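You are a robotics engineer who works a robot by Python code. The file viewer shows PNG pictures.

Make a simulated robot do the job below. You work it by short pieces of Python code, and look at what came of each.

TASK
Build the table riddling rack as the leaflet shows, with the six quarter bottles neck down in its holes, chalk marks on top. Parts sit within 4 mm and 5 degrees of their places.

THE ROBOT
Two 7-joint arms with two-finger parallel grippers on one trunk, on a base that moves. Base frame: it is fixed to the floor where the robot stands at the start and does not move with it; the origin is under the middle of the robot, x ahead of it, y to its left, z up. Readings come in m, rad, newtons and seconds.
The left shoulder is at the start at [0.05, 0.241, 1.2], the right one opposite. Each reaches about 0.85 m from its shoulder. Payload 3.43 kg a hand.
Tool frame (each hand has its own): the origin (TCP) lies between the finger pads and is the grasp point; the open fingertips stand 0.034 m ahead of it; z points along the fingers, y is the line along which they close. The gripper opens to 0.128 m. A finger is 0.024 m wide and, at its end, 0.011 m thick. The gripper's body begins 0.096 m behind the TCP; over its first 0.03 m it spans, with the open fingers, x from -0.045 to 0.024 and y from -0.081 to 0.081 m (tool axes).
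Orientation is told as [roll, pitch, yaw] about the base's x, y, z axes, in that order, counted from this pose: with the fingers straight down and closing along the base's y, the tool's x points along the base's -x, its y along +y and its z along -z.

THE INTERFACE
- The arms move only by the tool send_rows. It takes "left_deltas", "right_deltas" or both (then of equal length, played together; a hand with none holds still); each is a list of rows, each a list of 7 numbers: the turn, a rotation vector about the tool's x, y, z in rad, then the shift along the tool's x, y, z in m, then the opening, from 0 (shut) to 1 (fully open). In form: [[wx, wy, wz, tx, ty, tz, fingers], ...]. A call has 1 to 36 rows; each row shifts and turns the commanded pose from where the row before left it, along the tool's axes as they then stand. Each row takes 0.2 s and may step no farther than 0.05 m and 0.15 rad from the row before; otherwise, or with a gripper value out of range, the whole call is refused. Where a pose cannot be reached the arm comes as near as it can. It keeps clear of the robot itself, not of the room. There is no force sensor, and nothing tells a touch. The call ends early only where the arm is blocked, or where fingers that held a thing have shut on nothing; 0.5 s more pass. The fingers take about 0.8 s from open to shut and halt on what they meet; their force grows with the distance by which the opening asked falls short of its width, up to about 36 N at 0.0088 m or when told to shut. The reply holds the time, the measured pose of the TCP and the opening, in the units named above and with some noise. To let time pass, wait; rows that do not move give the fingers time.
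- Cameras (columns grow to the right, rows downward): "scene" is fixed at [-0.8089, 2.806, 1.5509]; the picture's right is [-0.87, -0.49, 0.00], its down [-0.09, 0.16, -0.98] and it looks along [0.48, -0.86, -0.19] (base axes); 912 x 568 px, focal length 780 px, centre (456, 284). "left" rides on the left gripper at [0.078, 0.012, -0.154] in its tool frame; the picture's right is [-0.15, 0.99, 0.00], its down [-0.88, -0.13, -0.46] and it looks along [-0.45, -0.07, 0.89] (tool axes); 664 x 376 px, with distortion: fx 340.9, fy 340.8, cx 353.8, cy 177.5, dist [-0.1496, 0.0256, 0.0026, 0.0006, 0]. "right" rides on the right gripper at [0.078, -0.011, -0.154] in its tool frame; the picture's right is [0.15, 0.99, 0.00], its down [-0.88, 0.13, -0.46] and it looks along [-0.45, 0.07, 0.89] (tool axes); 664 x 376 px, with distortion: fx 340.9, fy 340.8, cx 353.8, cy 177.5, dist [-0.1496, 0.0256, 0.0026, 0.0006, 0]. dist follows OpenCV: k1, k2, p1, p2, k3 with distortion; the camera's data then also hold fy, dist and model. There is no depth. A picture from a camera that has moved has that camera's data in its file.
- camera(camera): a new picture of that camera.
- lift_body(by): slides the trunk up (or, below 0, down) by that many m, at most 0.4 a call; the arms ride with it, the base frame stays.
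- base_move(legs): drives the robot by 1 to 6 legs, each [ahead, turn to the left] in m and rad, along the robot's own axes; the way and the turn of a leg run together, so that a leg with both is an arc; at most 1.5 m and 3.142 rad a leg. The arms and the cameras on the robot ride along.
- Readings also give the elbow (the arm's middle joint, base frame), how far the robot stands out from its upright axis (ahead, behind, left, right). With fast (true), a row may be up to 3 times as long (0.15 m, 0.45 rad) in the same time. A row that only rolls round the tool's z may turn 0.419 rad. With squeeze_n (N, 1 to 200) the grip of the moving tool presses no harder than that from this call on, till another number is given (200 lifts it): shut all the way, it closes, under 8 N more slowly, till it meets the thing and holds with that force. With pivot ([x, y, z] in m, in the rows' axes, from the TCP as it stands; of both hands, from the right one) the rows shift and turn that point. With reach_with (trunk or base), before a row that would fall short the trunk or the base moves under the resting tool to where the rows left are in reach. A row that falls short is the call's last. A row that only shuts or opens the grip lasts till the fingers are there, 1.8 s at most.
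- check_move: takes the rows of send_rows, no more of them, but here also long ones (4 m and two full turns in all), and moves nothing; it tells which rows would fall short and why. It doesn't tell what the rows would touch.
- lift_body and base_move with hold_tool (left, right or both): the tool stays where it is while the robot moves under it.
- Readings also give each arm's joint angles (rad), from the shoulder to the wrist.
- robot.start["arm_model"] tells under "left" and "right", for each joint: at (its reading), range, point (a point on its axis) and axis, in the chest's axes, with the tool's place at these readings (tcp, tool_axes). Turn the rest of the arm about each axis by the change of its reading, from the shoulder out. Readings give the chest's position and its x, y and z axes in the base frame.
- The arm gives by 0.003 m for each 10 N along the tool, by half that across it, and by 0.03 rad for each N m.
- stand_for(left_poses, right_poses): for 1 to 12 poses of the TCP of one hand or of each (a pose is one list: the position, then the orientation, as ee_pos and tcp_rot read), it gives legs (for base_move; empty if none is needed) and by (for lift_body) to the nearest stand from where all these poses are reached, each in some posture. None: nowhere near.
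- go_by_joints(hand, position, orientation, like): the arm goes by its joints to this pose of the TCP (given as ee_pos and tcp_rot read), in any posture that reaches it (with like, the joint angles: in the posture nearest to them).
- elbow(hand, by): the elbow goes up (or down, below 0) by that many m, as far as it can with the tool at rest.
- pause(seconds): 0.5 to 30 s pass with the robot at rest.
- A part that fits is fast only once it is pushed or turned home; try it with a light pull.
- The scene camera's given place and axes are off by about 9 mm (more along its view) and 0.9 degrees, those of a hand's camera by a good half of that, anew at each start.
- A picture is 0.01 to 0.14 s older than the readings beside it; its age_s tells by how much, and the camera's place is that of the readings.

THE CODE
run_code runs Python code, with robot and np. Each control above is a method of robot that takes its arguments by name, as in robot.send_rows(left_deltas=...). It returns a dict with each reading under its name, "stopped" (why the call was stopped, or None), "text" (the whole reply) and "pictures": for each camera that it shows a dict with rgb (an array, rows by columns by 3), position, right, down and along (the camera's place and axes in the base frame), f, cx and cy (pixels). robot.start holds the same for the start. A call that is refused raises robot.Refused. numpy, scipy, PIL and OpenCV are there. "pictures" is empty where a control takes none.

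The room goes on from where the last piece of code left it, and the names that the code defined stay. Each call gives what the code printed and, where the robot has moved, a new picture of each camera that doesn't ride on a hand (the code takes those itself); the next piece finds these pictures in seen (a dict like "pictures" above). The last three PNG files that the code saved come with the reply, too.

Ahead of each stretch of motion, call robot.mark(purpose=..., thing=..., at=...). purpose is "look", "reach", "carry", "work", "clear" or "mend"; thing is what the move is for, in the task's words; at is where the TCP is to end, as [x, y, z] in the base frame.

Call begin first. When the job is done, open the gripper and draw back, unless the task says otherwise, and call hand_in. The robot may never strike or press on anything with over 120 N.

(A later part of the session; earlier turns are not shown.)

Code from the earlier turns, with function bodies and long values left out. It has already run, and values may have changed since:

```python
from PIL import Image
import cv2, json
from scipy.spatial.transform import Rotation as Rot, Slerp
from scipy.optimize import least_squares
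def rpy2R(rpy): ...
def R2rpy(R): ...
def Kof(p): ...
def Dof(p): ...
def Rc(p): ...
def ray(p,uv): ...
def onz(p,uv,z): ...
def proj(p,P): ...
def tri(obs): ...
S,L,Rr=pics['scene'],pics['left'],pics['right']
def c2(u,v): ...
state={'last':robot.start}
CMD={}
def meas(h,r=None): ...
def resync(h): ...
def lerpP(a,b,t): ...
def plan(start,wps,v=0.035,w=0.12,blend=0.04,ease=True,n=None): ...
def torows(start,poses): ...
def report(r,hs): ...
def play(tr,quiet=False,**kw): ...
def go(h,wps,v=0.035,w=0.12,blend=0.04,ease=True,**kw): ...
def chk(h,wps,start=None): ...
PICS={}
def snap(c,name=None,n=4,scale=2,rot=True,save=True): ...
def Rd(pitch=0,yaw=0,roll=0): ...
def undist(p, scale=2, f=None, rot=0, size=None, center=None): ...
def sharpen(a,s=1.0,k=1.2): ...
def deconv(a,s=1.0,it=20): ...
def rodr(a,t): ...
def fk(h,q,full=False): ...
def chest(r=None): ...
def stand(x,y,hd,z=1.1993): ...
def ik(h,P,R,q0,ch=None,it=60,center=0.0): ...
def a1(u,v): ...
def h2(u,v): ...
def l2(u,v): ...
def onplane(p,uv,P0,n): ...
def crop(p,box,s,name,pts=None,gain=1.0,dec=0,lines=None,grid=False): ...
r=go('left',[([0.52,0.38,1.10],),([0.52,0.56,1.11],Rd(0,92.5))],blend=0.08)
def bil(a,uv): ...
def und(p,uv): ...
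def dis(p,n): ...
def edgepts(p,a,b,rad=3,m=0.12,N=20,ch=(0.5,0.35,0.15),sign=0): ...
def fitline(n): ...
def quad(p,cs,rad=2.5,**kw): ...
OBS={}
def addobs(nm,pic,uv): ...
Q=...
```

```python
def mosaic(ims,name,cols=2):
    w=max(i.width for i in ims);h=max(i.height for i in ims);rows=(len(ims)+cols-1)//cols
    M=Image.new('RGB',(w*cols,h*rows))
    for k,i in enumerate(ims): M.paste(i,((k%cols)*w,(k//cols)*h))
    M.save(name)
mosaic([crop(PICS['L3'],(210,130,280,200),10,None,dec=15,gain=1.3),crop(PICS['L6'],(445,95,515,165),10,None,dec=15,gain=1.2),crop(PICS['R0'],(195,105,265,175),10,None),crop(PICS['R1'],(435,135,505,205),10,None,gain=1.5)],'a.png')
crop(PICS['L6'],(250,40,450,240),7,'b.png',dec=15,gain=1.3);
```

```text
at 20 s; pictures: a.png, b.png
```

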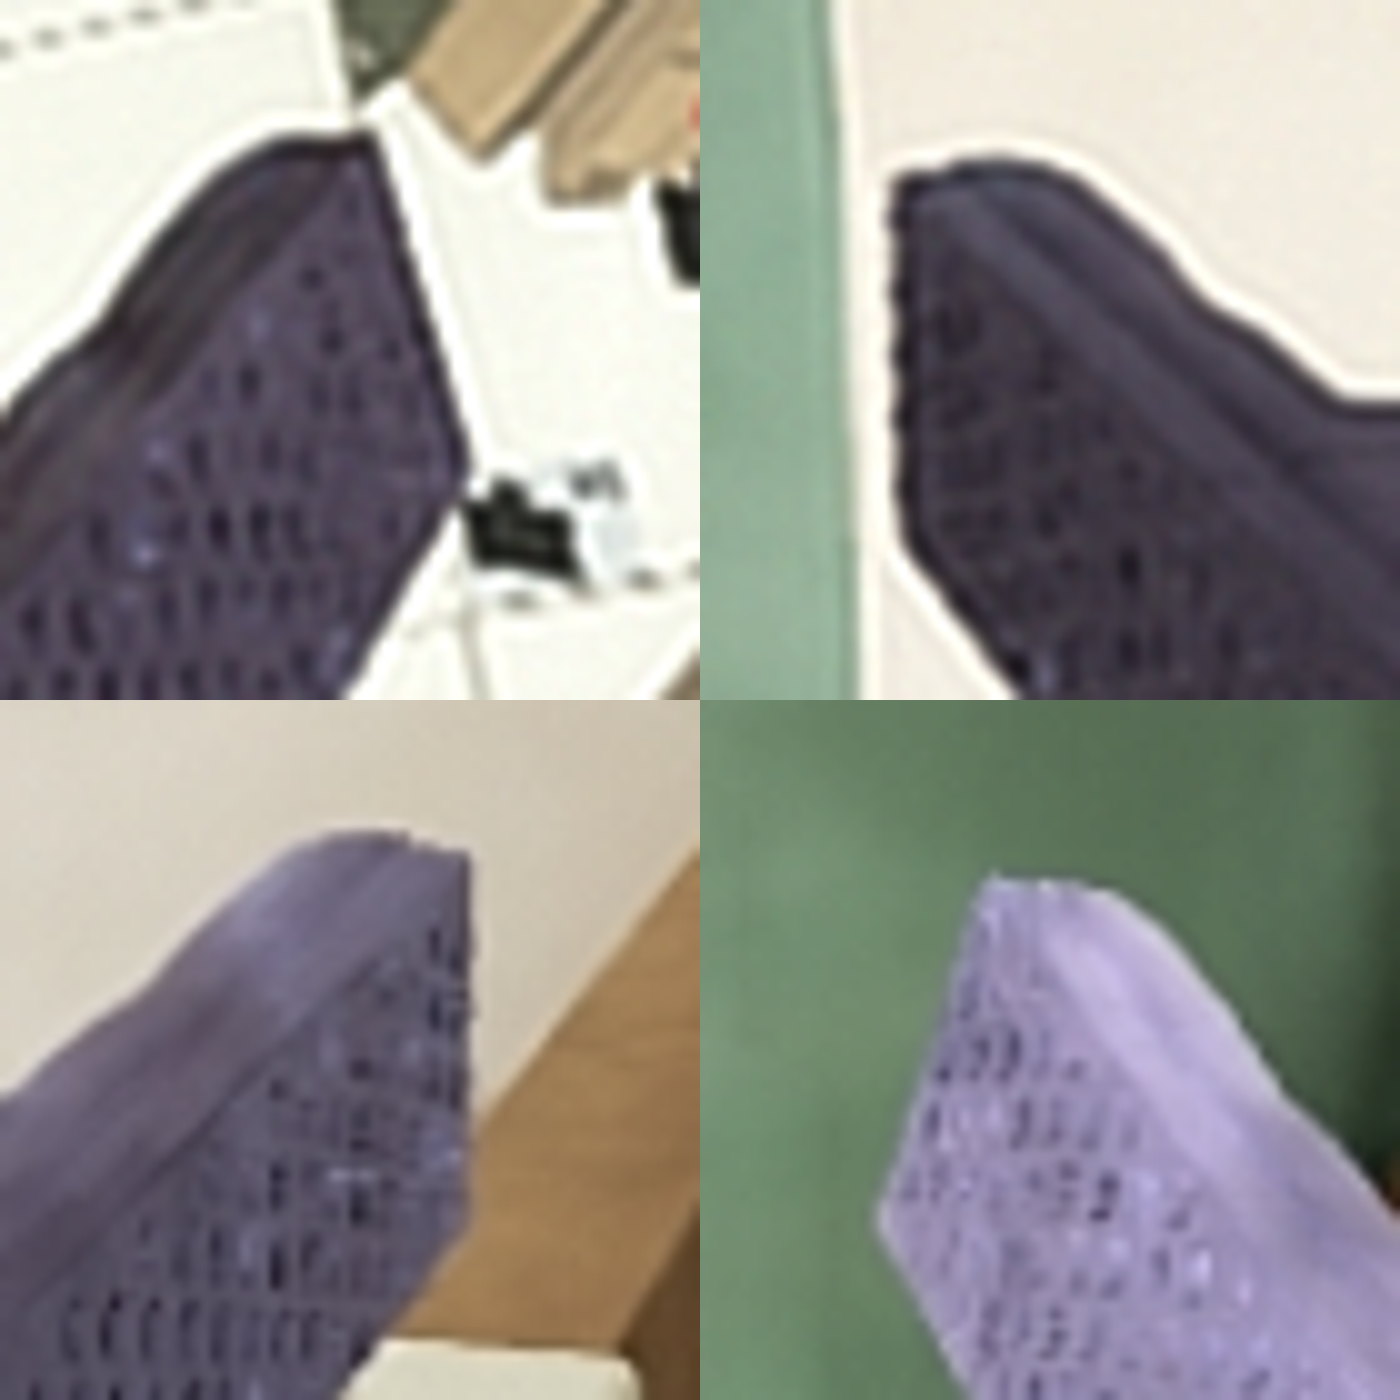

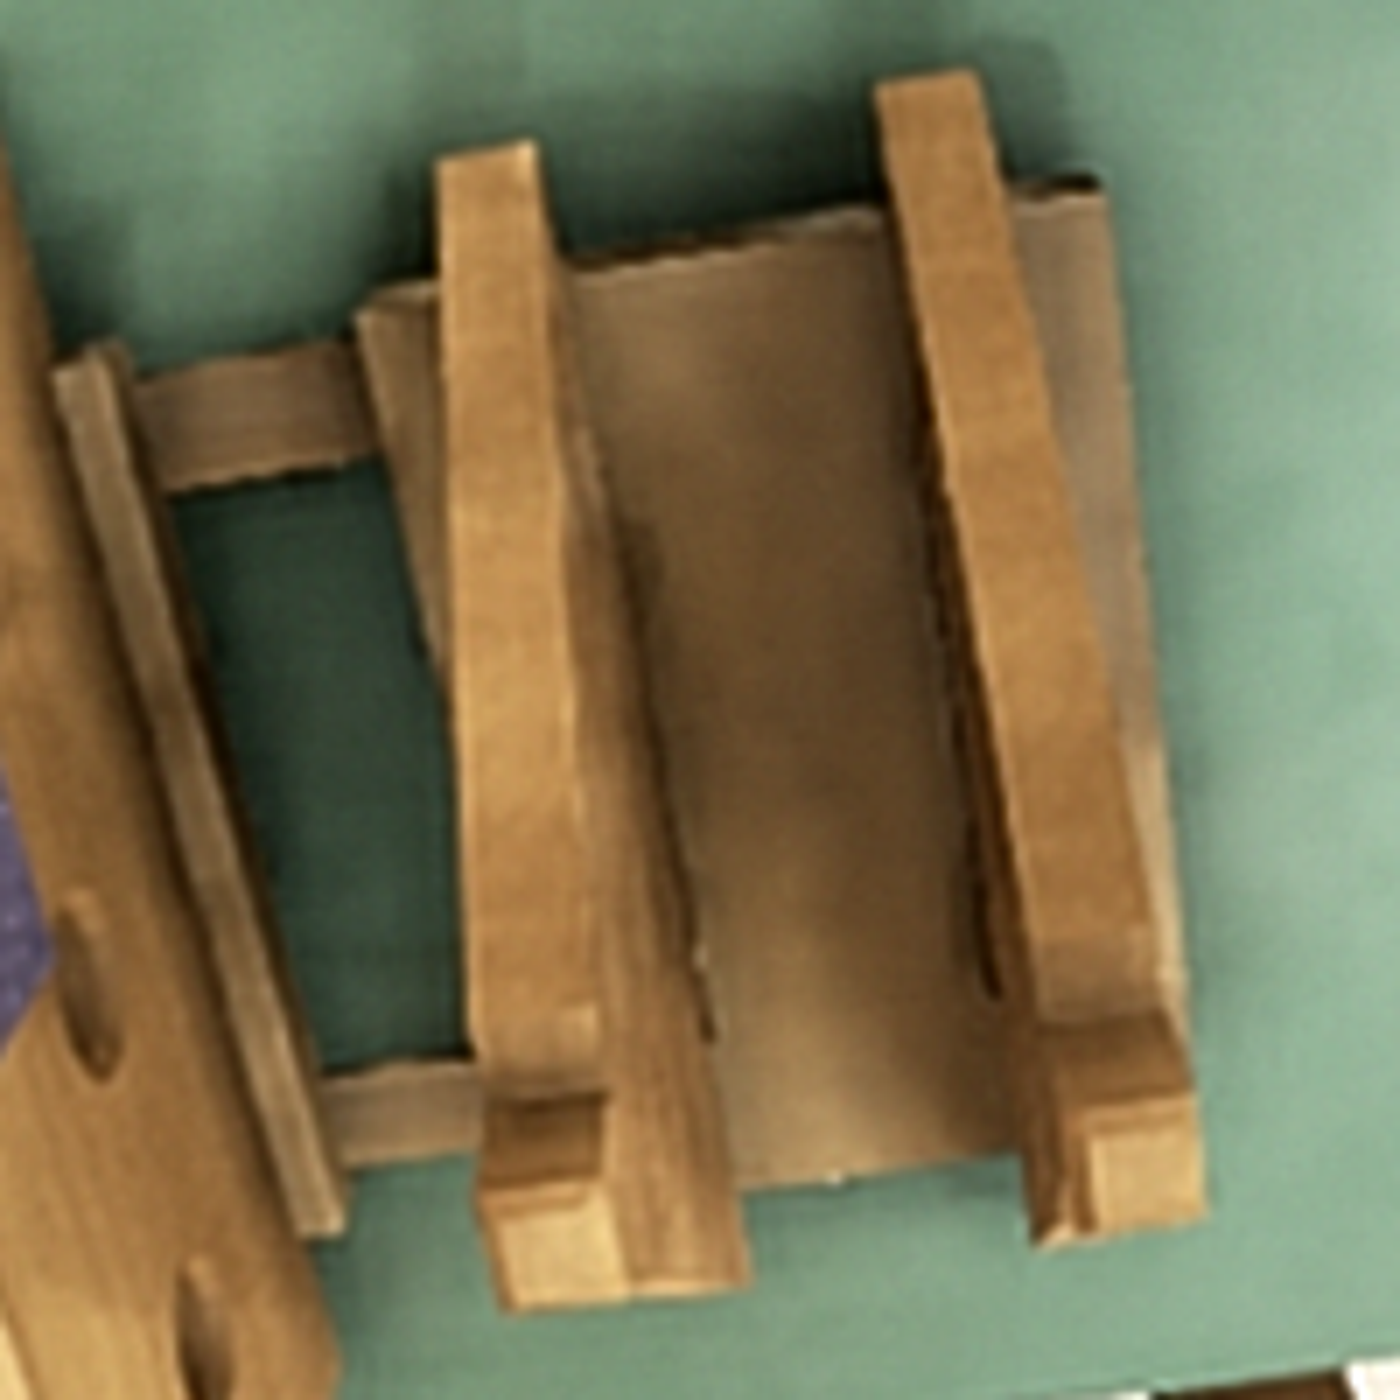

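```python
def nominal(h):
    s=1 if h=='left' else -1;az=np.radians(8.42)*s;t=np.radians(27.1)
    Rz=rodr([0,0,1],az);M=np.array([[0,1,0],[-np.cos(t),0,-np.sin(t)],[-np.sin(t),0,np.cos(t)]]).T
    return np.array([0.0777,0.0115*s,-0.1543]),Rz@M
NOM={h:nominal(h) for h in('left','right')}
FING={'left':np.array([(247.4,142.8),(257.4,177.8),(464.0,112.4),(464.6,149.5)])-0.5,'right':np.array([(242.1,120.2),(241.9,158.2),(463.8,152.2),(452.5,186.8)])-0.5}
FS=np.array([(1,-1),(-1,-1),(1,1),(-1,1)])
def pdist(Q):
    x=Q[:,0]/Q[:,2];y=Q[:,1]/Q[:,2];r2=x*x+y*y;k=1-0.1496*r2+0.0256*r2*r2
    return np.c_[340.9*(x*k+2*0.0026*x*y+0.0006*(r2+2*x*x))+353.8,340.8*(y*k+0.0026*(r2+2*y*y)+2*0.0006*x*y)+177.5]
def rv(v):
    t=np.linalg.norm(v);return np.eye(3) if t<1e-12 else rodr(np.array(v)/t,t)
def camtcp(p):
    m=NOM[p['cam']];R=Rc(p)@m[1].T;return p['position']-R@m[0],R
def tcp0(p):
    t,R=camtcp(p);return (t+p['tcp'])/2,Rot.from_matrix([R,p['R']]).mean().as_matrix()
for k,p in PICS.items():
    if p['cam']!='scene':
        t,R=camtcp(p);print(k,((t-p['tcp'])*1000).round(1),np.degrees(Rot.from_matrix(R@p['R'].T).as_rotvec()).round(2))
CAL={h:NOM[h] for h in NOM};POSE={};PTS={}
def BA(extra=None,verbose=True):
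    names=[n for n in OBS if len(OBS[n])>=2];ks=sorted({k for n in names for k in OBS[n]})
    X0=np.array([tri([(PICS[k],uv) for k,uv in OBS[n].items()])[0] for n in names]);T0={k:tcp0(PICS[k]) for k in ks}
    idx={k:[i for i,n in enumerate(names) if k in OBS[n]] for k in ks};UV={k:np.array([OBS[names[i]][k] for i in idx[k]]) for k in ks}
    sg={k:np.array([0.25 if names[i][0] in 'nf' and len(names[i])==2 else 0.5 for i in idx[k]]) for k in ks}
    def unpack(x):
        M={h:(NOM[h][0]+x[6*i:6*i+3],NOM[h][1]@rv(x[6*i+3:6*i+6])) for i,h in enumerate(('left','right'))}
        T={k:(T0[k][0]+x[15+6*i:18+6*i],rv(x[18+6*i:21+6*i])@T0[k][1]) for i,k in enumerate(ks)}
        return M,x[12:15],T,X0+x[15+6*len(ks):].reshape(-1,3)
    def res(x,pr=False):
        M,f,T,X=unpack(x);o=[x[:12]/np.tile([.003]*3+[.006]*3,2),f/[.001,.0004,.0007],x[15:15+6*len(ks)]/np.tile([.0006]*3+[.0013]*3,len(ks))]
        F=np.c_[FS[:,0]*(0.012+f[0]),FS[:,1]*(0.064+f[1]),np.ones(4)*(0.034+f[2])]
        for h in M:
            e=pdist((F-M[h][0])@M[h][1])-FING[h];o.append(e.ravel()/0.5)
            if pr: print('finger',h,e.ravel().round(1))
        for k in ks:
            m=M[PICS[k]['cam']];e=pdist(((X[idx[k]]-T[k][0])@T[k][1]-m[0])@m[1])-UV[k];o.append((e/sg[k][:,None]).ravel())
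            if pr: print(k,len(e),'rms',np.sqrt((e**2).mean()).round(2),'worst',names[idx[k][np.abs(e).max(1).argmax()]],np.abs(e).max().round(1),'dpose',((T[k][0]-T0[k][0])*1000).round(1),np.degrees(Rot.from_matrix(T[k][1]@T0[k][1].T).as_rotvec()).round(2))
        P=dict(zip(names,X));z=np.array([P[s+str(i)][2] for s in 'nf' for i in range(4)]);o.append((z-z.mean())/0.0002)
        if extra: o.append(np.array(extra(P)))
        return np.concatenate(o)
    s=least_squares(res,np.zeros(15+6*len(ks)+X0.size),x_scale=1e-3,loss='soft_l1',f_scale=2.0)
    M,f,T,X=unpack(s.x);sd=np.sqrt(np.diag(np.linalg.inv(s.jac.T@s.jac)))
    if verbose:
        res(s.x,True);print('mount',(s.x[:15]*1000).round(1),'\nsd',(sd[:15]*1000).round(1))
    CAL.update(M);POSE.update(T);PTS.update(dict(zip(names,X)))
def C(k):
    p=dict(PICS[k])
    if p['cam']=='scene': return p
    t,R=POSE.get(k) or tcp0(p);m=CAL[p['cam']];Rcam=R@m[1]
    p.update(position=t+R@m[0],right=Rcam[:,0],down=Rcam[:,1],along=Rcam[:,2],tcp=t,R=R);return p
addobs('n0','R1',h2(1274,264));addobs('n3','R1',h2(1257,288))
BA()
for n in PTS: print(n,PTS[n])
```

```text
L1 [2.1 0.3 0.5] [ 0.03  0.1  -0.01]
L2 [ 2.2 -0.6  1.4] [-0.03  0.02  0.02]
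L0 [ 0.9  0.1 -0.9] [-0.05  0.05  0.11]
R0 [ 0.8 -0.   0.3] [ 0.05 -0.02  0.06]
R1 [-0.5 -0.6  1.7] [ 0.01  0.07 -0.11]
L3 [0.6 1.1 1.8] [ 0.08 -0.05  0.05]
L4 [0.1 2.  0.5] [ 0.17 -0.13 -0.02]
L5 [ 0.3  0.6 -0.1] [-0.01 -0.15 -0.04]
L6 [-0.3 -0.7  0.1] [-0.04  0.05 -0.11]
finger left [-0.1  0.   0.2 -0.4 -0.1  0.  -0.   0.4]
finger right [ 0.2  0.1 -0.1 -0.1 -0.3 -0.1  0.1  0.2]
L0 4 rms 0.3 worst n3 0.6 dpose [ 0.1 -0.3  0.2] [-0.02 -0.03 -0.02]
L1 8 rms 0.18 worst f0 0.4 dpose [-0.   0.5 -0.3] [0.04 0.04 0.02]
L4 8 rms 0.07 worst n3 0.1 dpose [ 0.1 -0.6 -0.4] [-0.02 -0.    0.03]
L5 8 rms 0.1 worst f0 0.2 dpose [0.  0.3 0.5] [ 0.01 -0.04 -0.01]
R1 2 rms 0.27 worst n3 0.4 dpose [-0.2 -0.  -0.1] [-0.01  0.01  0.02]
mount [-4.8 -0.3 -1.   6.8 -7.2 -1.8 -0.9  0.9  5.3  3.5  3.2 -4.3 -0.2  0.5 -0.2] 
sd [0.6 0.4 1.2 1.8 1.6 1.8 1.  0.6 1.3 4.4 2.7 2.  0.1 0.4 0.7]
n0 [0.4882 0.1383 0.8292]
n1 [0.481  0.2583 0.8292]
n2 [0.4992 0.2594 0.8291]
n3 [0.5067 0.1395 0.8291]
f0 [0.7311 0.1532 0.8292]
f1 [0.7239 0.273  0.8292]
f2 [0.7424 0.2742 0.8291]
f3 [0.7496 0.1542 0.8291]
at 20 s; pictures: none, as the robot has not moved
```

```python
def Z(box,s): return lambda u,v:(box[0]+u/s-0.5,box[1]+v/s-0.5)
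z6=Z((250,40),7);c6=C('L6')
crop(PICS['L1'],(580,20,664,170),8,'a.png',dec=15,gain=1.5)
crop(PICS['L0'],(580,120,664,250),8,'b.png',dec=10,gain=1.5)
print(tri([(c6,z6(975,68)),(C('L1'),h2(1257,95))]),tri([(c6,z6(875,88)),(C('L1'),h2(1255,121))]))
for z in (0.815,0.825,0.835):
    print(z,[onz(c6,z6(*a),z)[:2] for a in ((437,160),(535,141),(748,1286),(875,88),(975,68),(1032,1248))])
for z in (0.98,1.0,1.02): print(z,onz(c6,z6(560,1255),z),onz(c6,z6(1145,1168),z))
print(onplane(S,c2(680,458),[0,0.645,0],[0,1,0]),onplane(S,c2(572,448),[0,0.645,0],[0,1,0]),onplane(S,c2(590,755),[0,0.76,0],[0,1,0]))
```

```text
(array([0.4756, 0.5341, 0.8214]), [array([0., 0.]), array([-0.,  0.])]) (array([0.4942, 0.5356, 0.8225]), [array([-0.4, -0.1]), array([ 0.2, -0.3])])
0.815 [array([0.5746, 0.5409]), array([0.5562, 0.5396]), array([0.5429, 0.793 ]), array([0.4934, 0.5366]), array([0.4751, 0.5348]), array([0.4782, 0.7894])]
0.825 [array([0.5732, 0.5397]), array([0.5552, 0.5384]), array([0.5422, 0.7862]), array([0.4938, 0.5355]), array([0.4759, 0.5337]), array([0.479 , 0.7827])]
0.835 [array([0.5718, 0.5385]), array([0.5542, 0.5372]), array([0.5415, 0.7794]), array([0.4943, 0.5344]), array([0.4767, 0.5327]), array([0.4797, 0.776 ])]
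0.98 [0.5578 0.6729 0.98  ] [0.4741 0.6669 0.98  ]
1.0 [0.5546 0.6599 1.    ] [0.4768 0.6543 1.    ]
1.02 [0.5514 0.6469 1.02  ] [0.4794 0.6417 1.02  ]
[0.4688 0.645  0.9836] [0.5527 0.645  0.9812] [0.469  0.76   0.8109]
at 20 s; pictures: a.png, b.png
```

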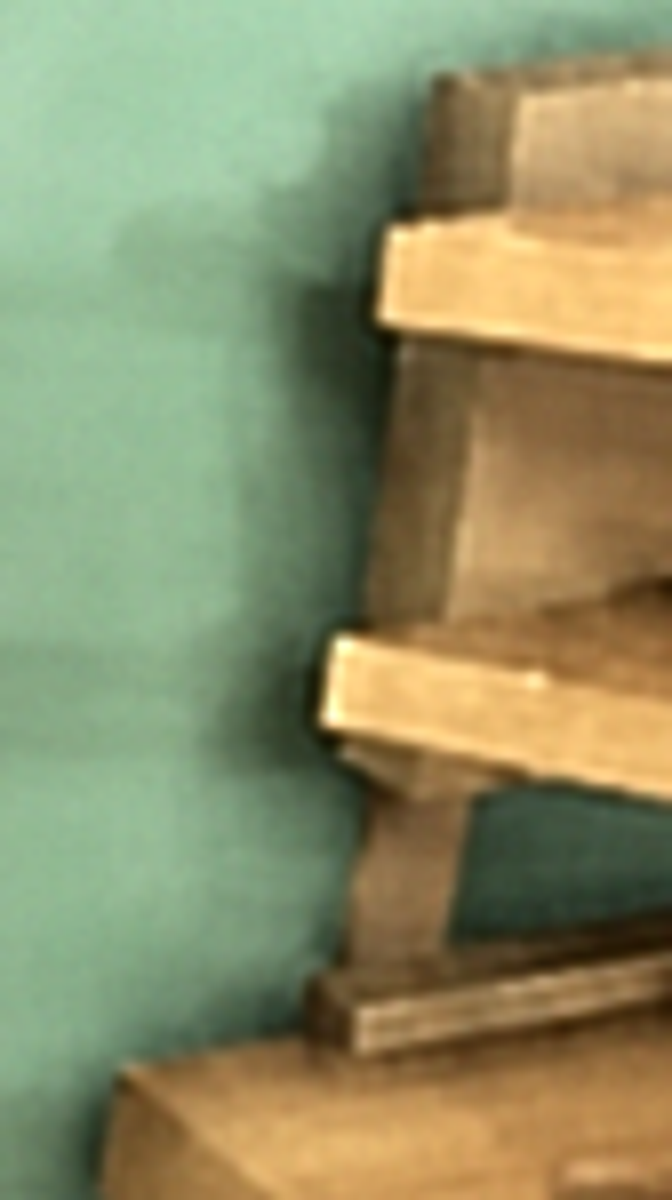

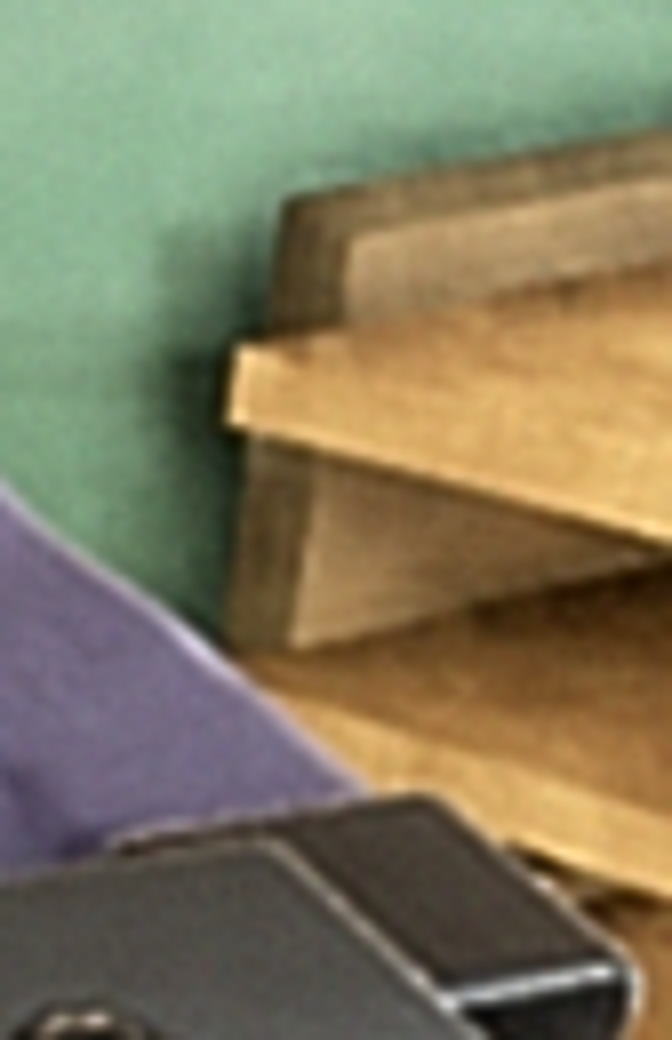

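```python
robot.mark(purpose='reach',thing='gable of the rack',at=[0.557,0.663,0.95])
r=go('left',[([0.557,0.635,1.07],),([0.557,0.663,1.04],Rd(0,93.2),0.55)],blend=0.03)
p=snap('left','L7',n=8)
crop(p,(250,20,470,280),5,'a.png',dec=15,gain=1.2);
```

```text
left pos [0.5569 0.6629 1.0416] rpy [ 0.1  0.1 93.3] grip 0.0705 err mm [-0.1 -0.1  1.6] deg [-0.12  0.11  0.08] q [ 1.68  1.08 -1.48  1.3  -1.57  1.76 -1.62]
at 22 s; pictures: scene, L7.png, a.png
```

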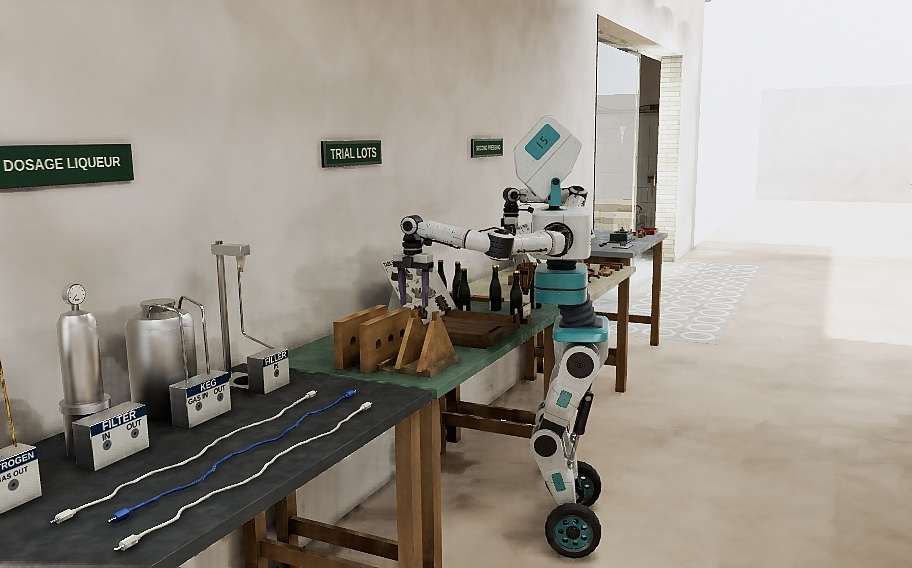

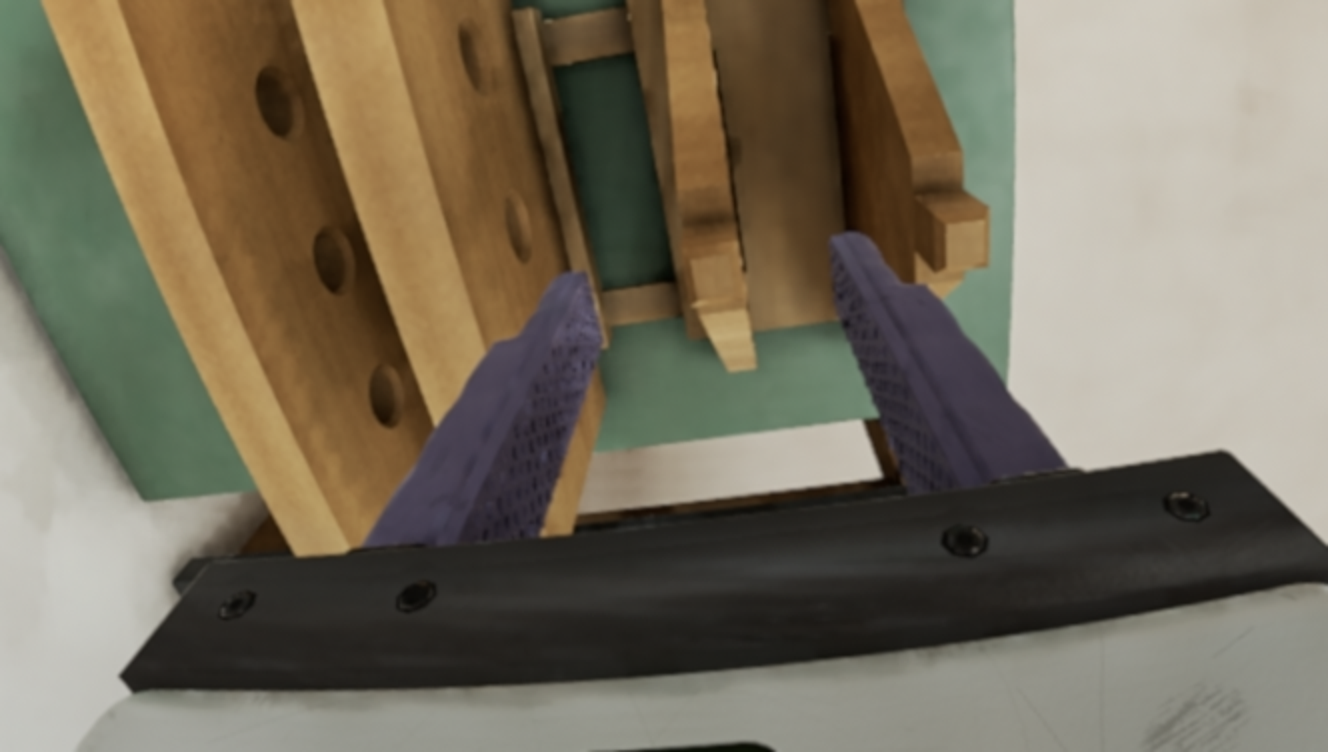

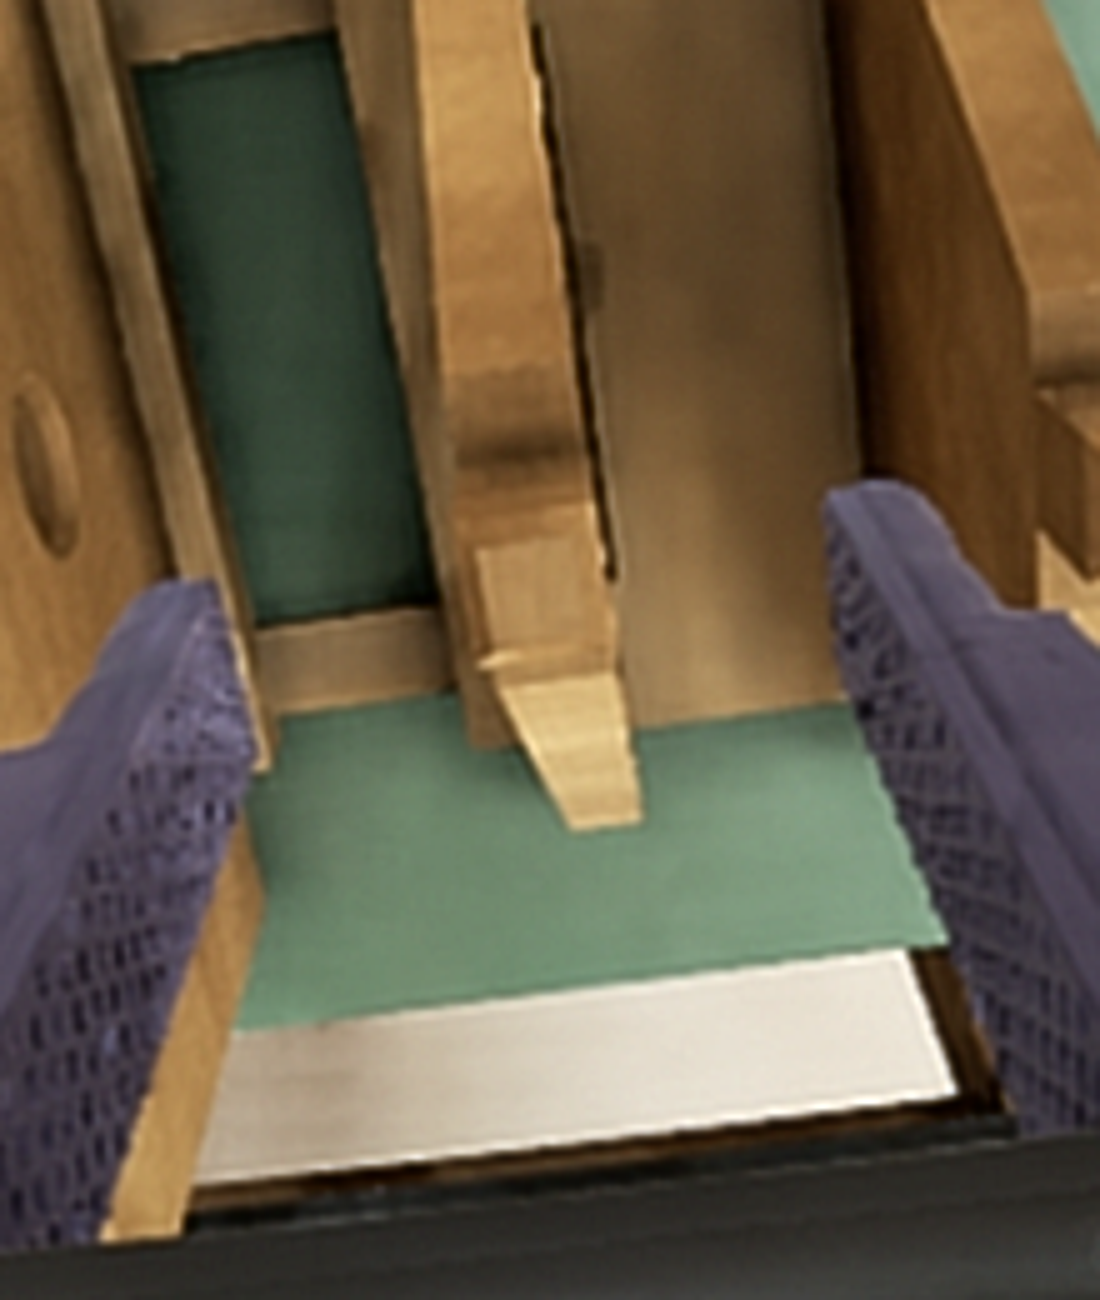

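```python
z7=Z((250,20),5);z1=Z((580,20),8)
def fitpts(fun,x0,sig,obs,pr=True):
    keys=list(x0);v0=np.array([x0[k] for k in keys],float);sg=np.array([sig.get(k,0.02) for k in keys]);cs={k:C(k) for k in {o[0] for o in obs}}
    def res(v,raw=False):
        x=dict(zip(keys,v));e=np.array([proj(cs[k],fun(x,nm))[0]-uv for k,nm,uv in obs])
        return e if raw else np.r_[e.ravel()/0.5,(v-v0)/sg]
    s=least_squares(res,v0,x_scale=sg,loss='soft_l1',f_scale=2);sd=np.sqrt(np.diag(np.linalg.inv(s.jac.T@s.jac)))
    if pr: print({k:(round(float(a),4),round(float(b),4)) for k,a,b in zip(keys,s.x,sd)});print(res(s.x,True).round(1).tolist())
    return dict(zip(keys,s.x))
def gab(x,nm):
    k,sx,sy=nm
    l={'e':[sx*x['T']/2,sy*x['W'],0],'s':[sx*x['T']/2,sy*x['wt'],x['H']],'t':[sx*x['tx'],sy*x['ty'],x['Ht']]}[k]
    return np.array([x['x'],x['y'],x['z']])+rodr([0,0,1],x['yaw'])@rodr([0,1,0],x['lean'])@l
G0=dict(x=.557,y=.664,z=.822,yaw=.055,lean=0,T=.018,W=.125,wt=.025,H=.15,tx=.007,ty=.007,Ht=.172)
obs=[('L6',('e',1,-1),z6(437,160)),('L6',('e',-1,-1),z6(535,141)),('L6',('e',-1,1),z6(750,1287)),('L6',('s',1,-1),z6(474,1020)),('L6',('s',-1,-1),z6(598,1003)),
('L6',('t',1,-1),z6(497,1213)),('L6',('t',-1,-1),z6(597,1200)),('L6',('t',-1,1),z6(617,1300)),('L6',('t',1,1),z6(512,1312)),
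('L7',('e',1,1),z7(570,832)),('L7',('e',-1,1),z7(644,822)),('L7',('s',1,-1),z7(443,378)),('L7',('s',-1,-1),z7(570,362)),
('L7',('t',1,-1),z7(476,550)),('L7',('t',-1,-1),z7(578,536)),('L7',('t',-1,1),z7(597,643)),('L7',('t',1,1),z7(493,655)),
('L1',('e',-1,-1),z1(335,633)),('L1',('e',1,-1),z1(320,724))]
G2=fitpts(gab,G0,dict(lean=.01),obs)
print(C('L7')['tcp'])
```

```text
{'x': (0.5576, 0.0003), 'y': (0.6646, 0.0004), 'z': (0.8214, 0.0009), 'yaw': (0.0589, 0.0022), 'lean': (-0.0033, 0.0019), 'T': (0.018, 0.0004), 'W': (0.1251, 0.0003), 'wt': (0.023, 0.0006), 'H': (0.1429, 0.0016), 'tx': (0.0067, 0.0002), 'ty': (0.0074, 0.0002), 'Ht': (0.1714, 0.0007)}
[[-0.1, 0.1], [-0.2, 0.3], [0.5, -0.1], [-0.4, 0.0], [-0.5, -0.1], [-0.8, 0.5], [-1.2, 0.4], [-1.1, -0.9], [0.3, -0.8], [0.0, 0.1], [-0.4, 0.2], [0.6, 0.3], [1.2, -0.4], [-0.2, -0.1], [0.7, -0.4], [0.0, 0.1], [0.1, 0.6], [-0.2, 0.0], [0.1, -0.6]]
[0.5577 0.6633 1.041 ]
at 22 s; pictures: none, as the robot has not moved
```

```python
def grip(h,g,**kw):
    return play({h:[[CMD[h][0],CMD[h][1],g]]},**kw)
robot.mark(purpose='reach',thing='gable of the rack',at=[0.5572,0.6646,0.935])
r=go('left',[([0.5572,0.6646,0.935],Rd(0,93.3),0.35)],v=0.03)
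p=snap('left','L8',n=8,save=False)
r=grip('left',0)
p=snap('left','L9',n=8)
mosaic([crop(PICS[k],(250,0,470,280),4,None,dec=15,gain=1.2) for k in('L8','L9')],'a.png')
```

```text
left pos [0.5573 0.6653 0.9373] rpy [ 0.1 -0.1 93.2] grip 0.0438 err mm [0.1 0.7 2.3] deg [ 0.05  0.06 -0.14] q [ 1.48  1.1  -1.52  1.33 -1.61  1.53 -1.61]
left pos [0.5576 0.6653 0.9374] rpy [-0.1 -0.1 93.2] grip 0.0174 err mm [0.4 0.7 2.4] deg [ 0.06 -0.05 -0.08] q [ 1.48  1.1  -1.52  1.33 -1.61  1.52 -1.61]
at 25 s; pictures: scene, L9.png, a.png
```

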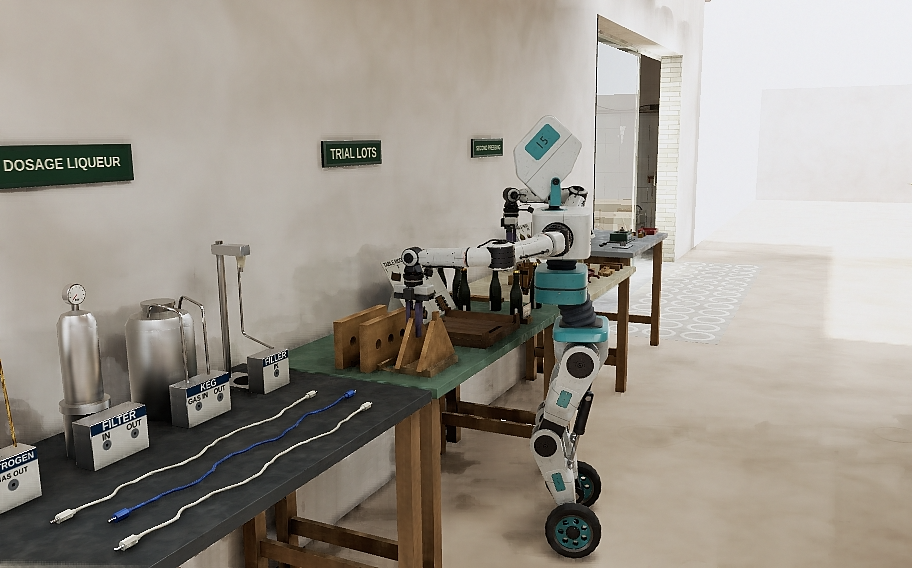

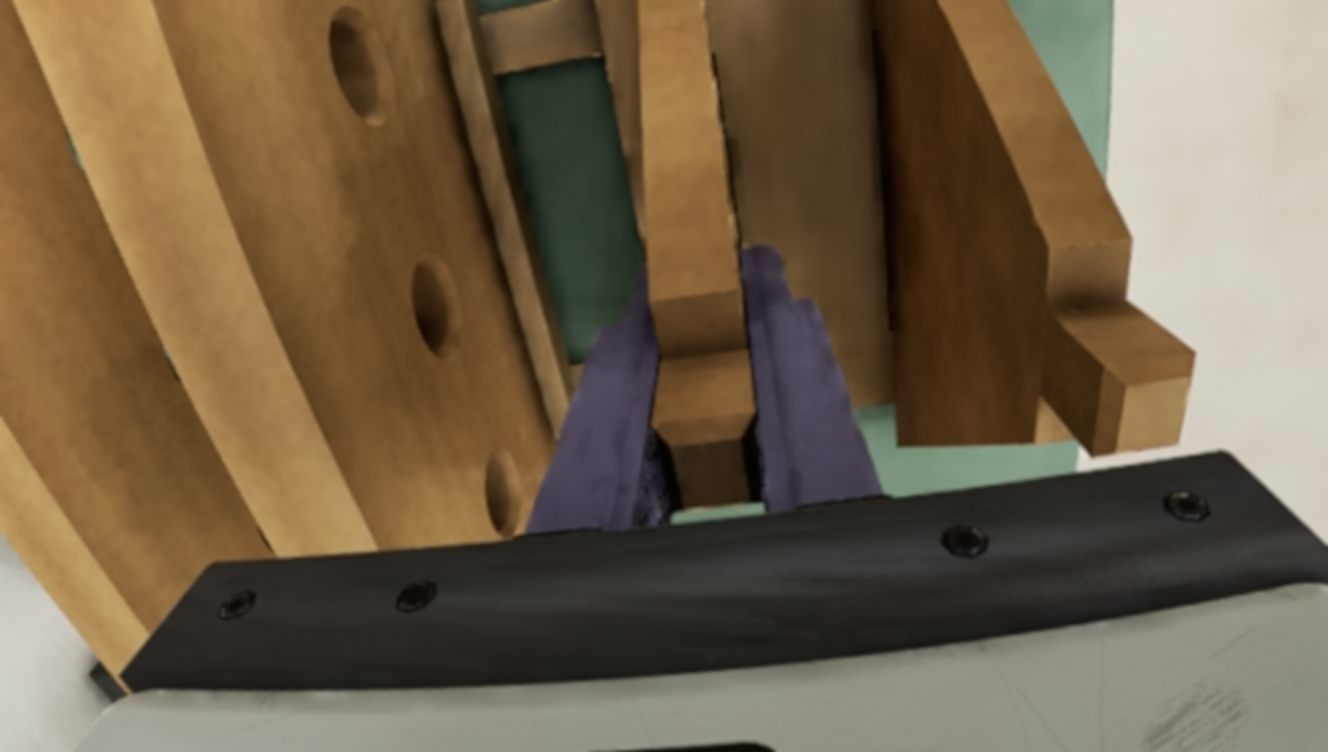

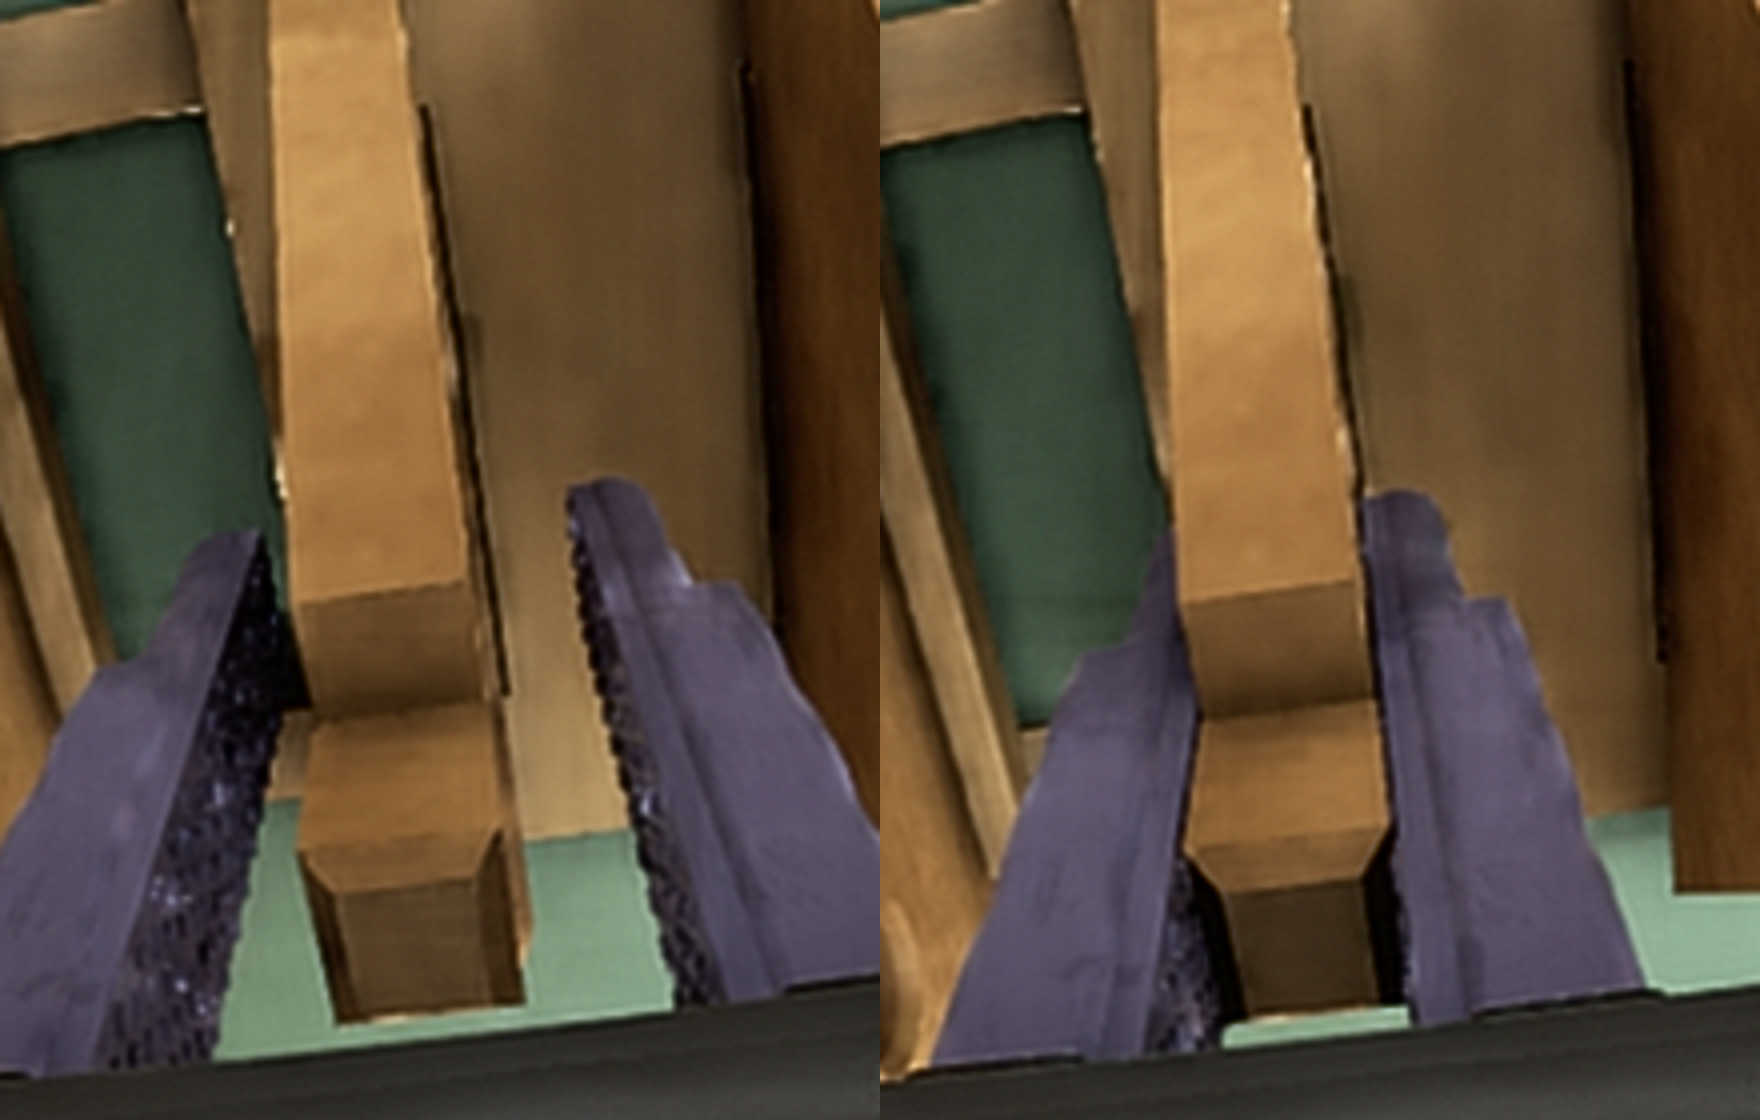

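```python
FAR=np.mean([PTS['f%d'%i] for i in range(4)],0);NEAR=np.mean([PTS['n%d'%i] for i in range(4)],0)
d=FAR-NEAR;YAW=np.degrees(np.arctan2(d[1],d[0]));print(FAR,NEAR,YAW,C('L9')['tcp'],np.degrees(R2rpy(C('L9')['R'])))
robot.mark(purpose='carry',thing='gable of the rack',at=[FAR[0],FAR[1],0.944])
r=go('left',[([0.5572,0.6646,0.98],)],v=0.015)
r=go('left',[([0.558,0.655,1.04],),([0.575,0.35,1.04],),([0.72,0.22,1.035],Rd(0,90+YAW)),([FAR[0],FAR[1],0.99],)],blend=0.06)
p=snap('left','L10',n=8)
crop(seen['scene'] if False else snap('scene',save=False),(400,240,560,370),7,'a.png');
```

```text
[0.7367 0.2136 0.8291] [0.4938 0.1989 0.8291] 3.4691235276461674 [0.5573 0.6658 0.937 ] [ 0.0047 -0.1154 93.2524]
left pos [0.5585 0.6644 0.9801] rpy [ 0.1 -0.1 93.2] grip 0.0175 err mm [ 1.3 -0.2  0.1] deg [ 0.05  0.06 -0.14] q [ 1.55  1.1  -1.49  1.34 -1.6   1.63 -1.61]
left pos [0.7372 0.2133 0.9889] rpy [ 0.1 -0.2 93.2] grip 0.0175 err mm [ 0.5 -0.3 -1.1] deg [ 0.17  0.07 -0.31] q [ 1.61  0.01 -1.55  1.06 -1.54  1.61 -0.8 ]
at 30 s; pictures: scene, L10.png, a.png
```

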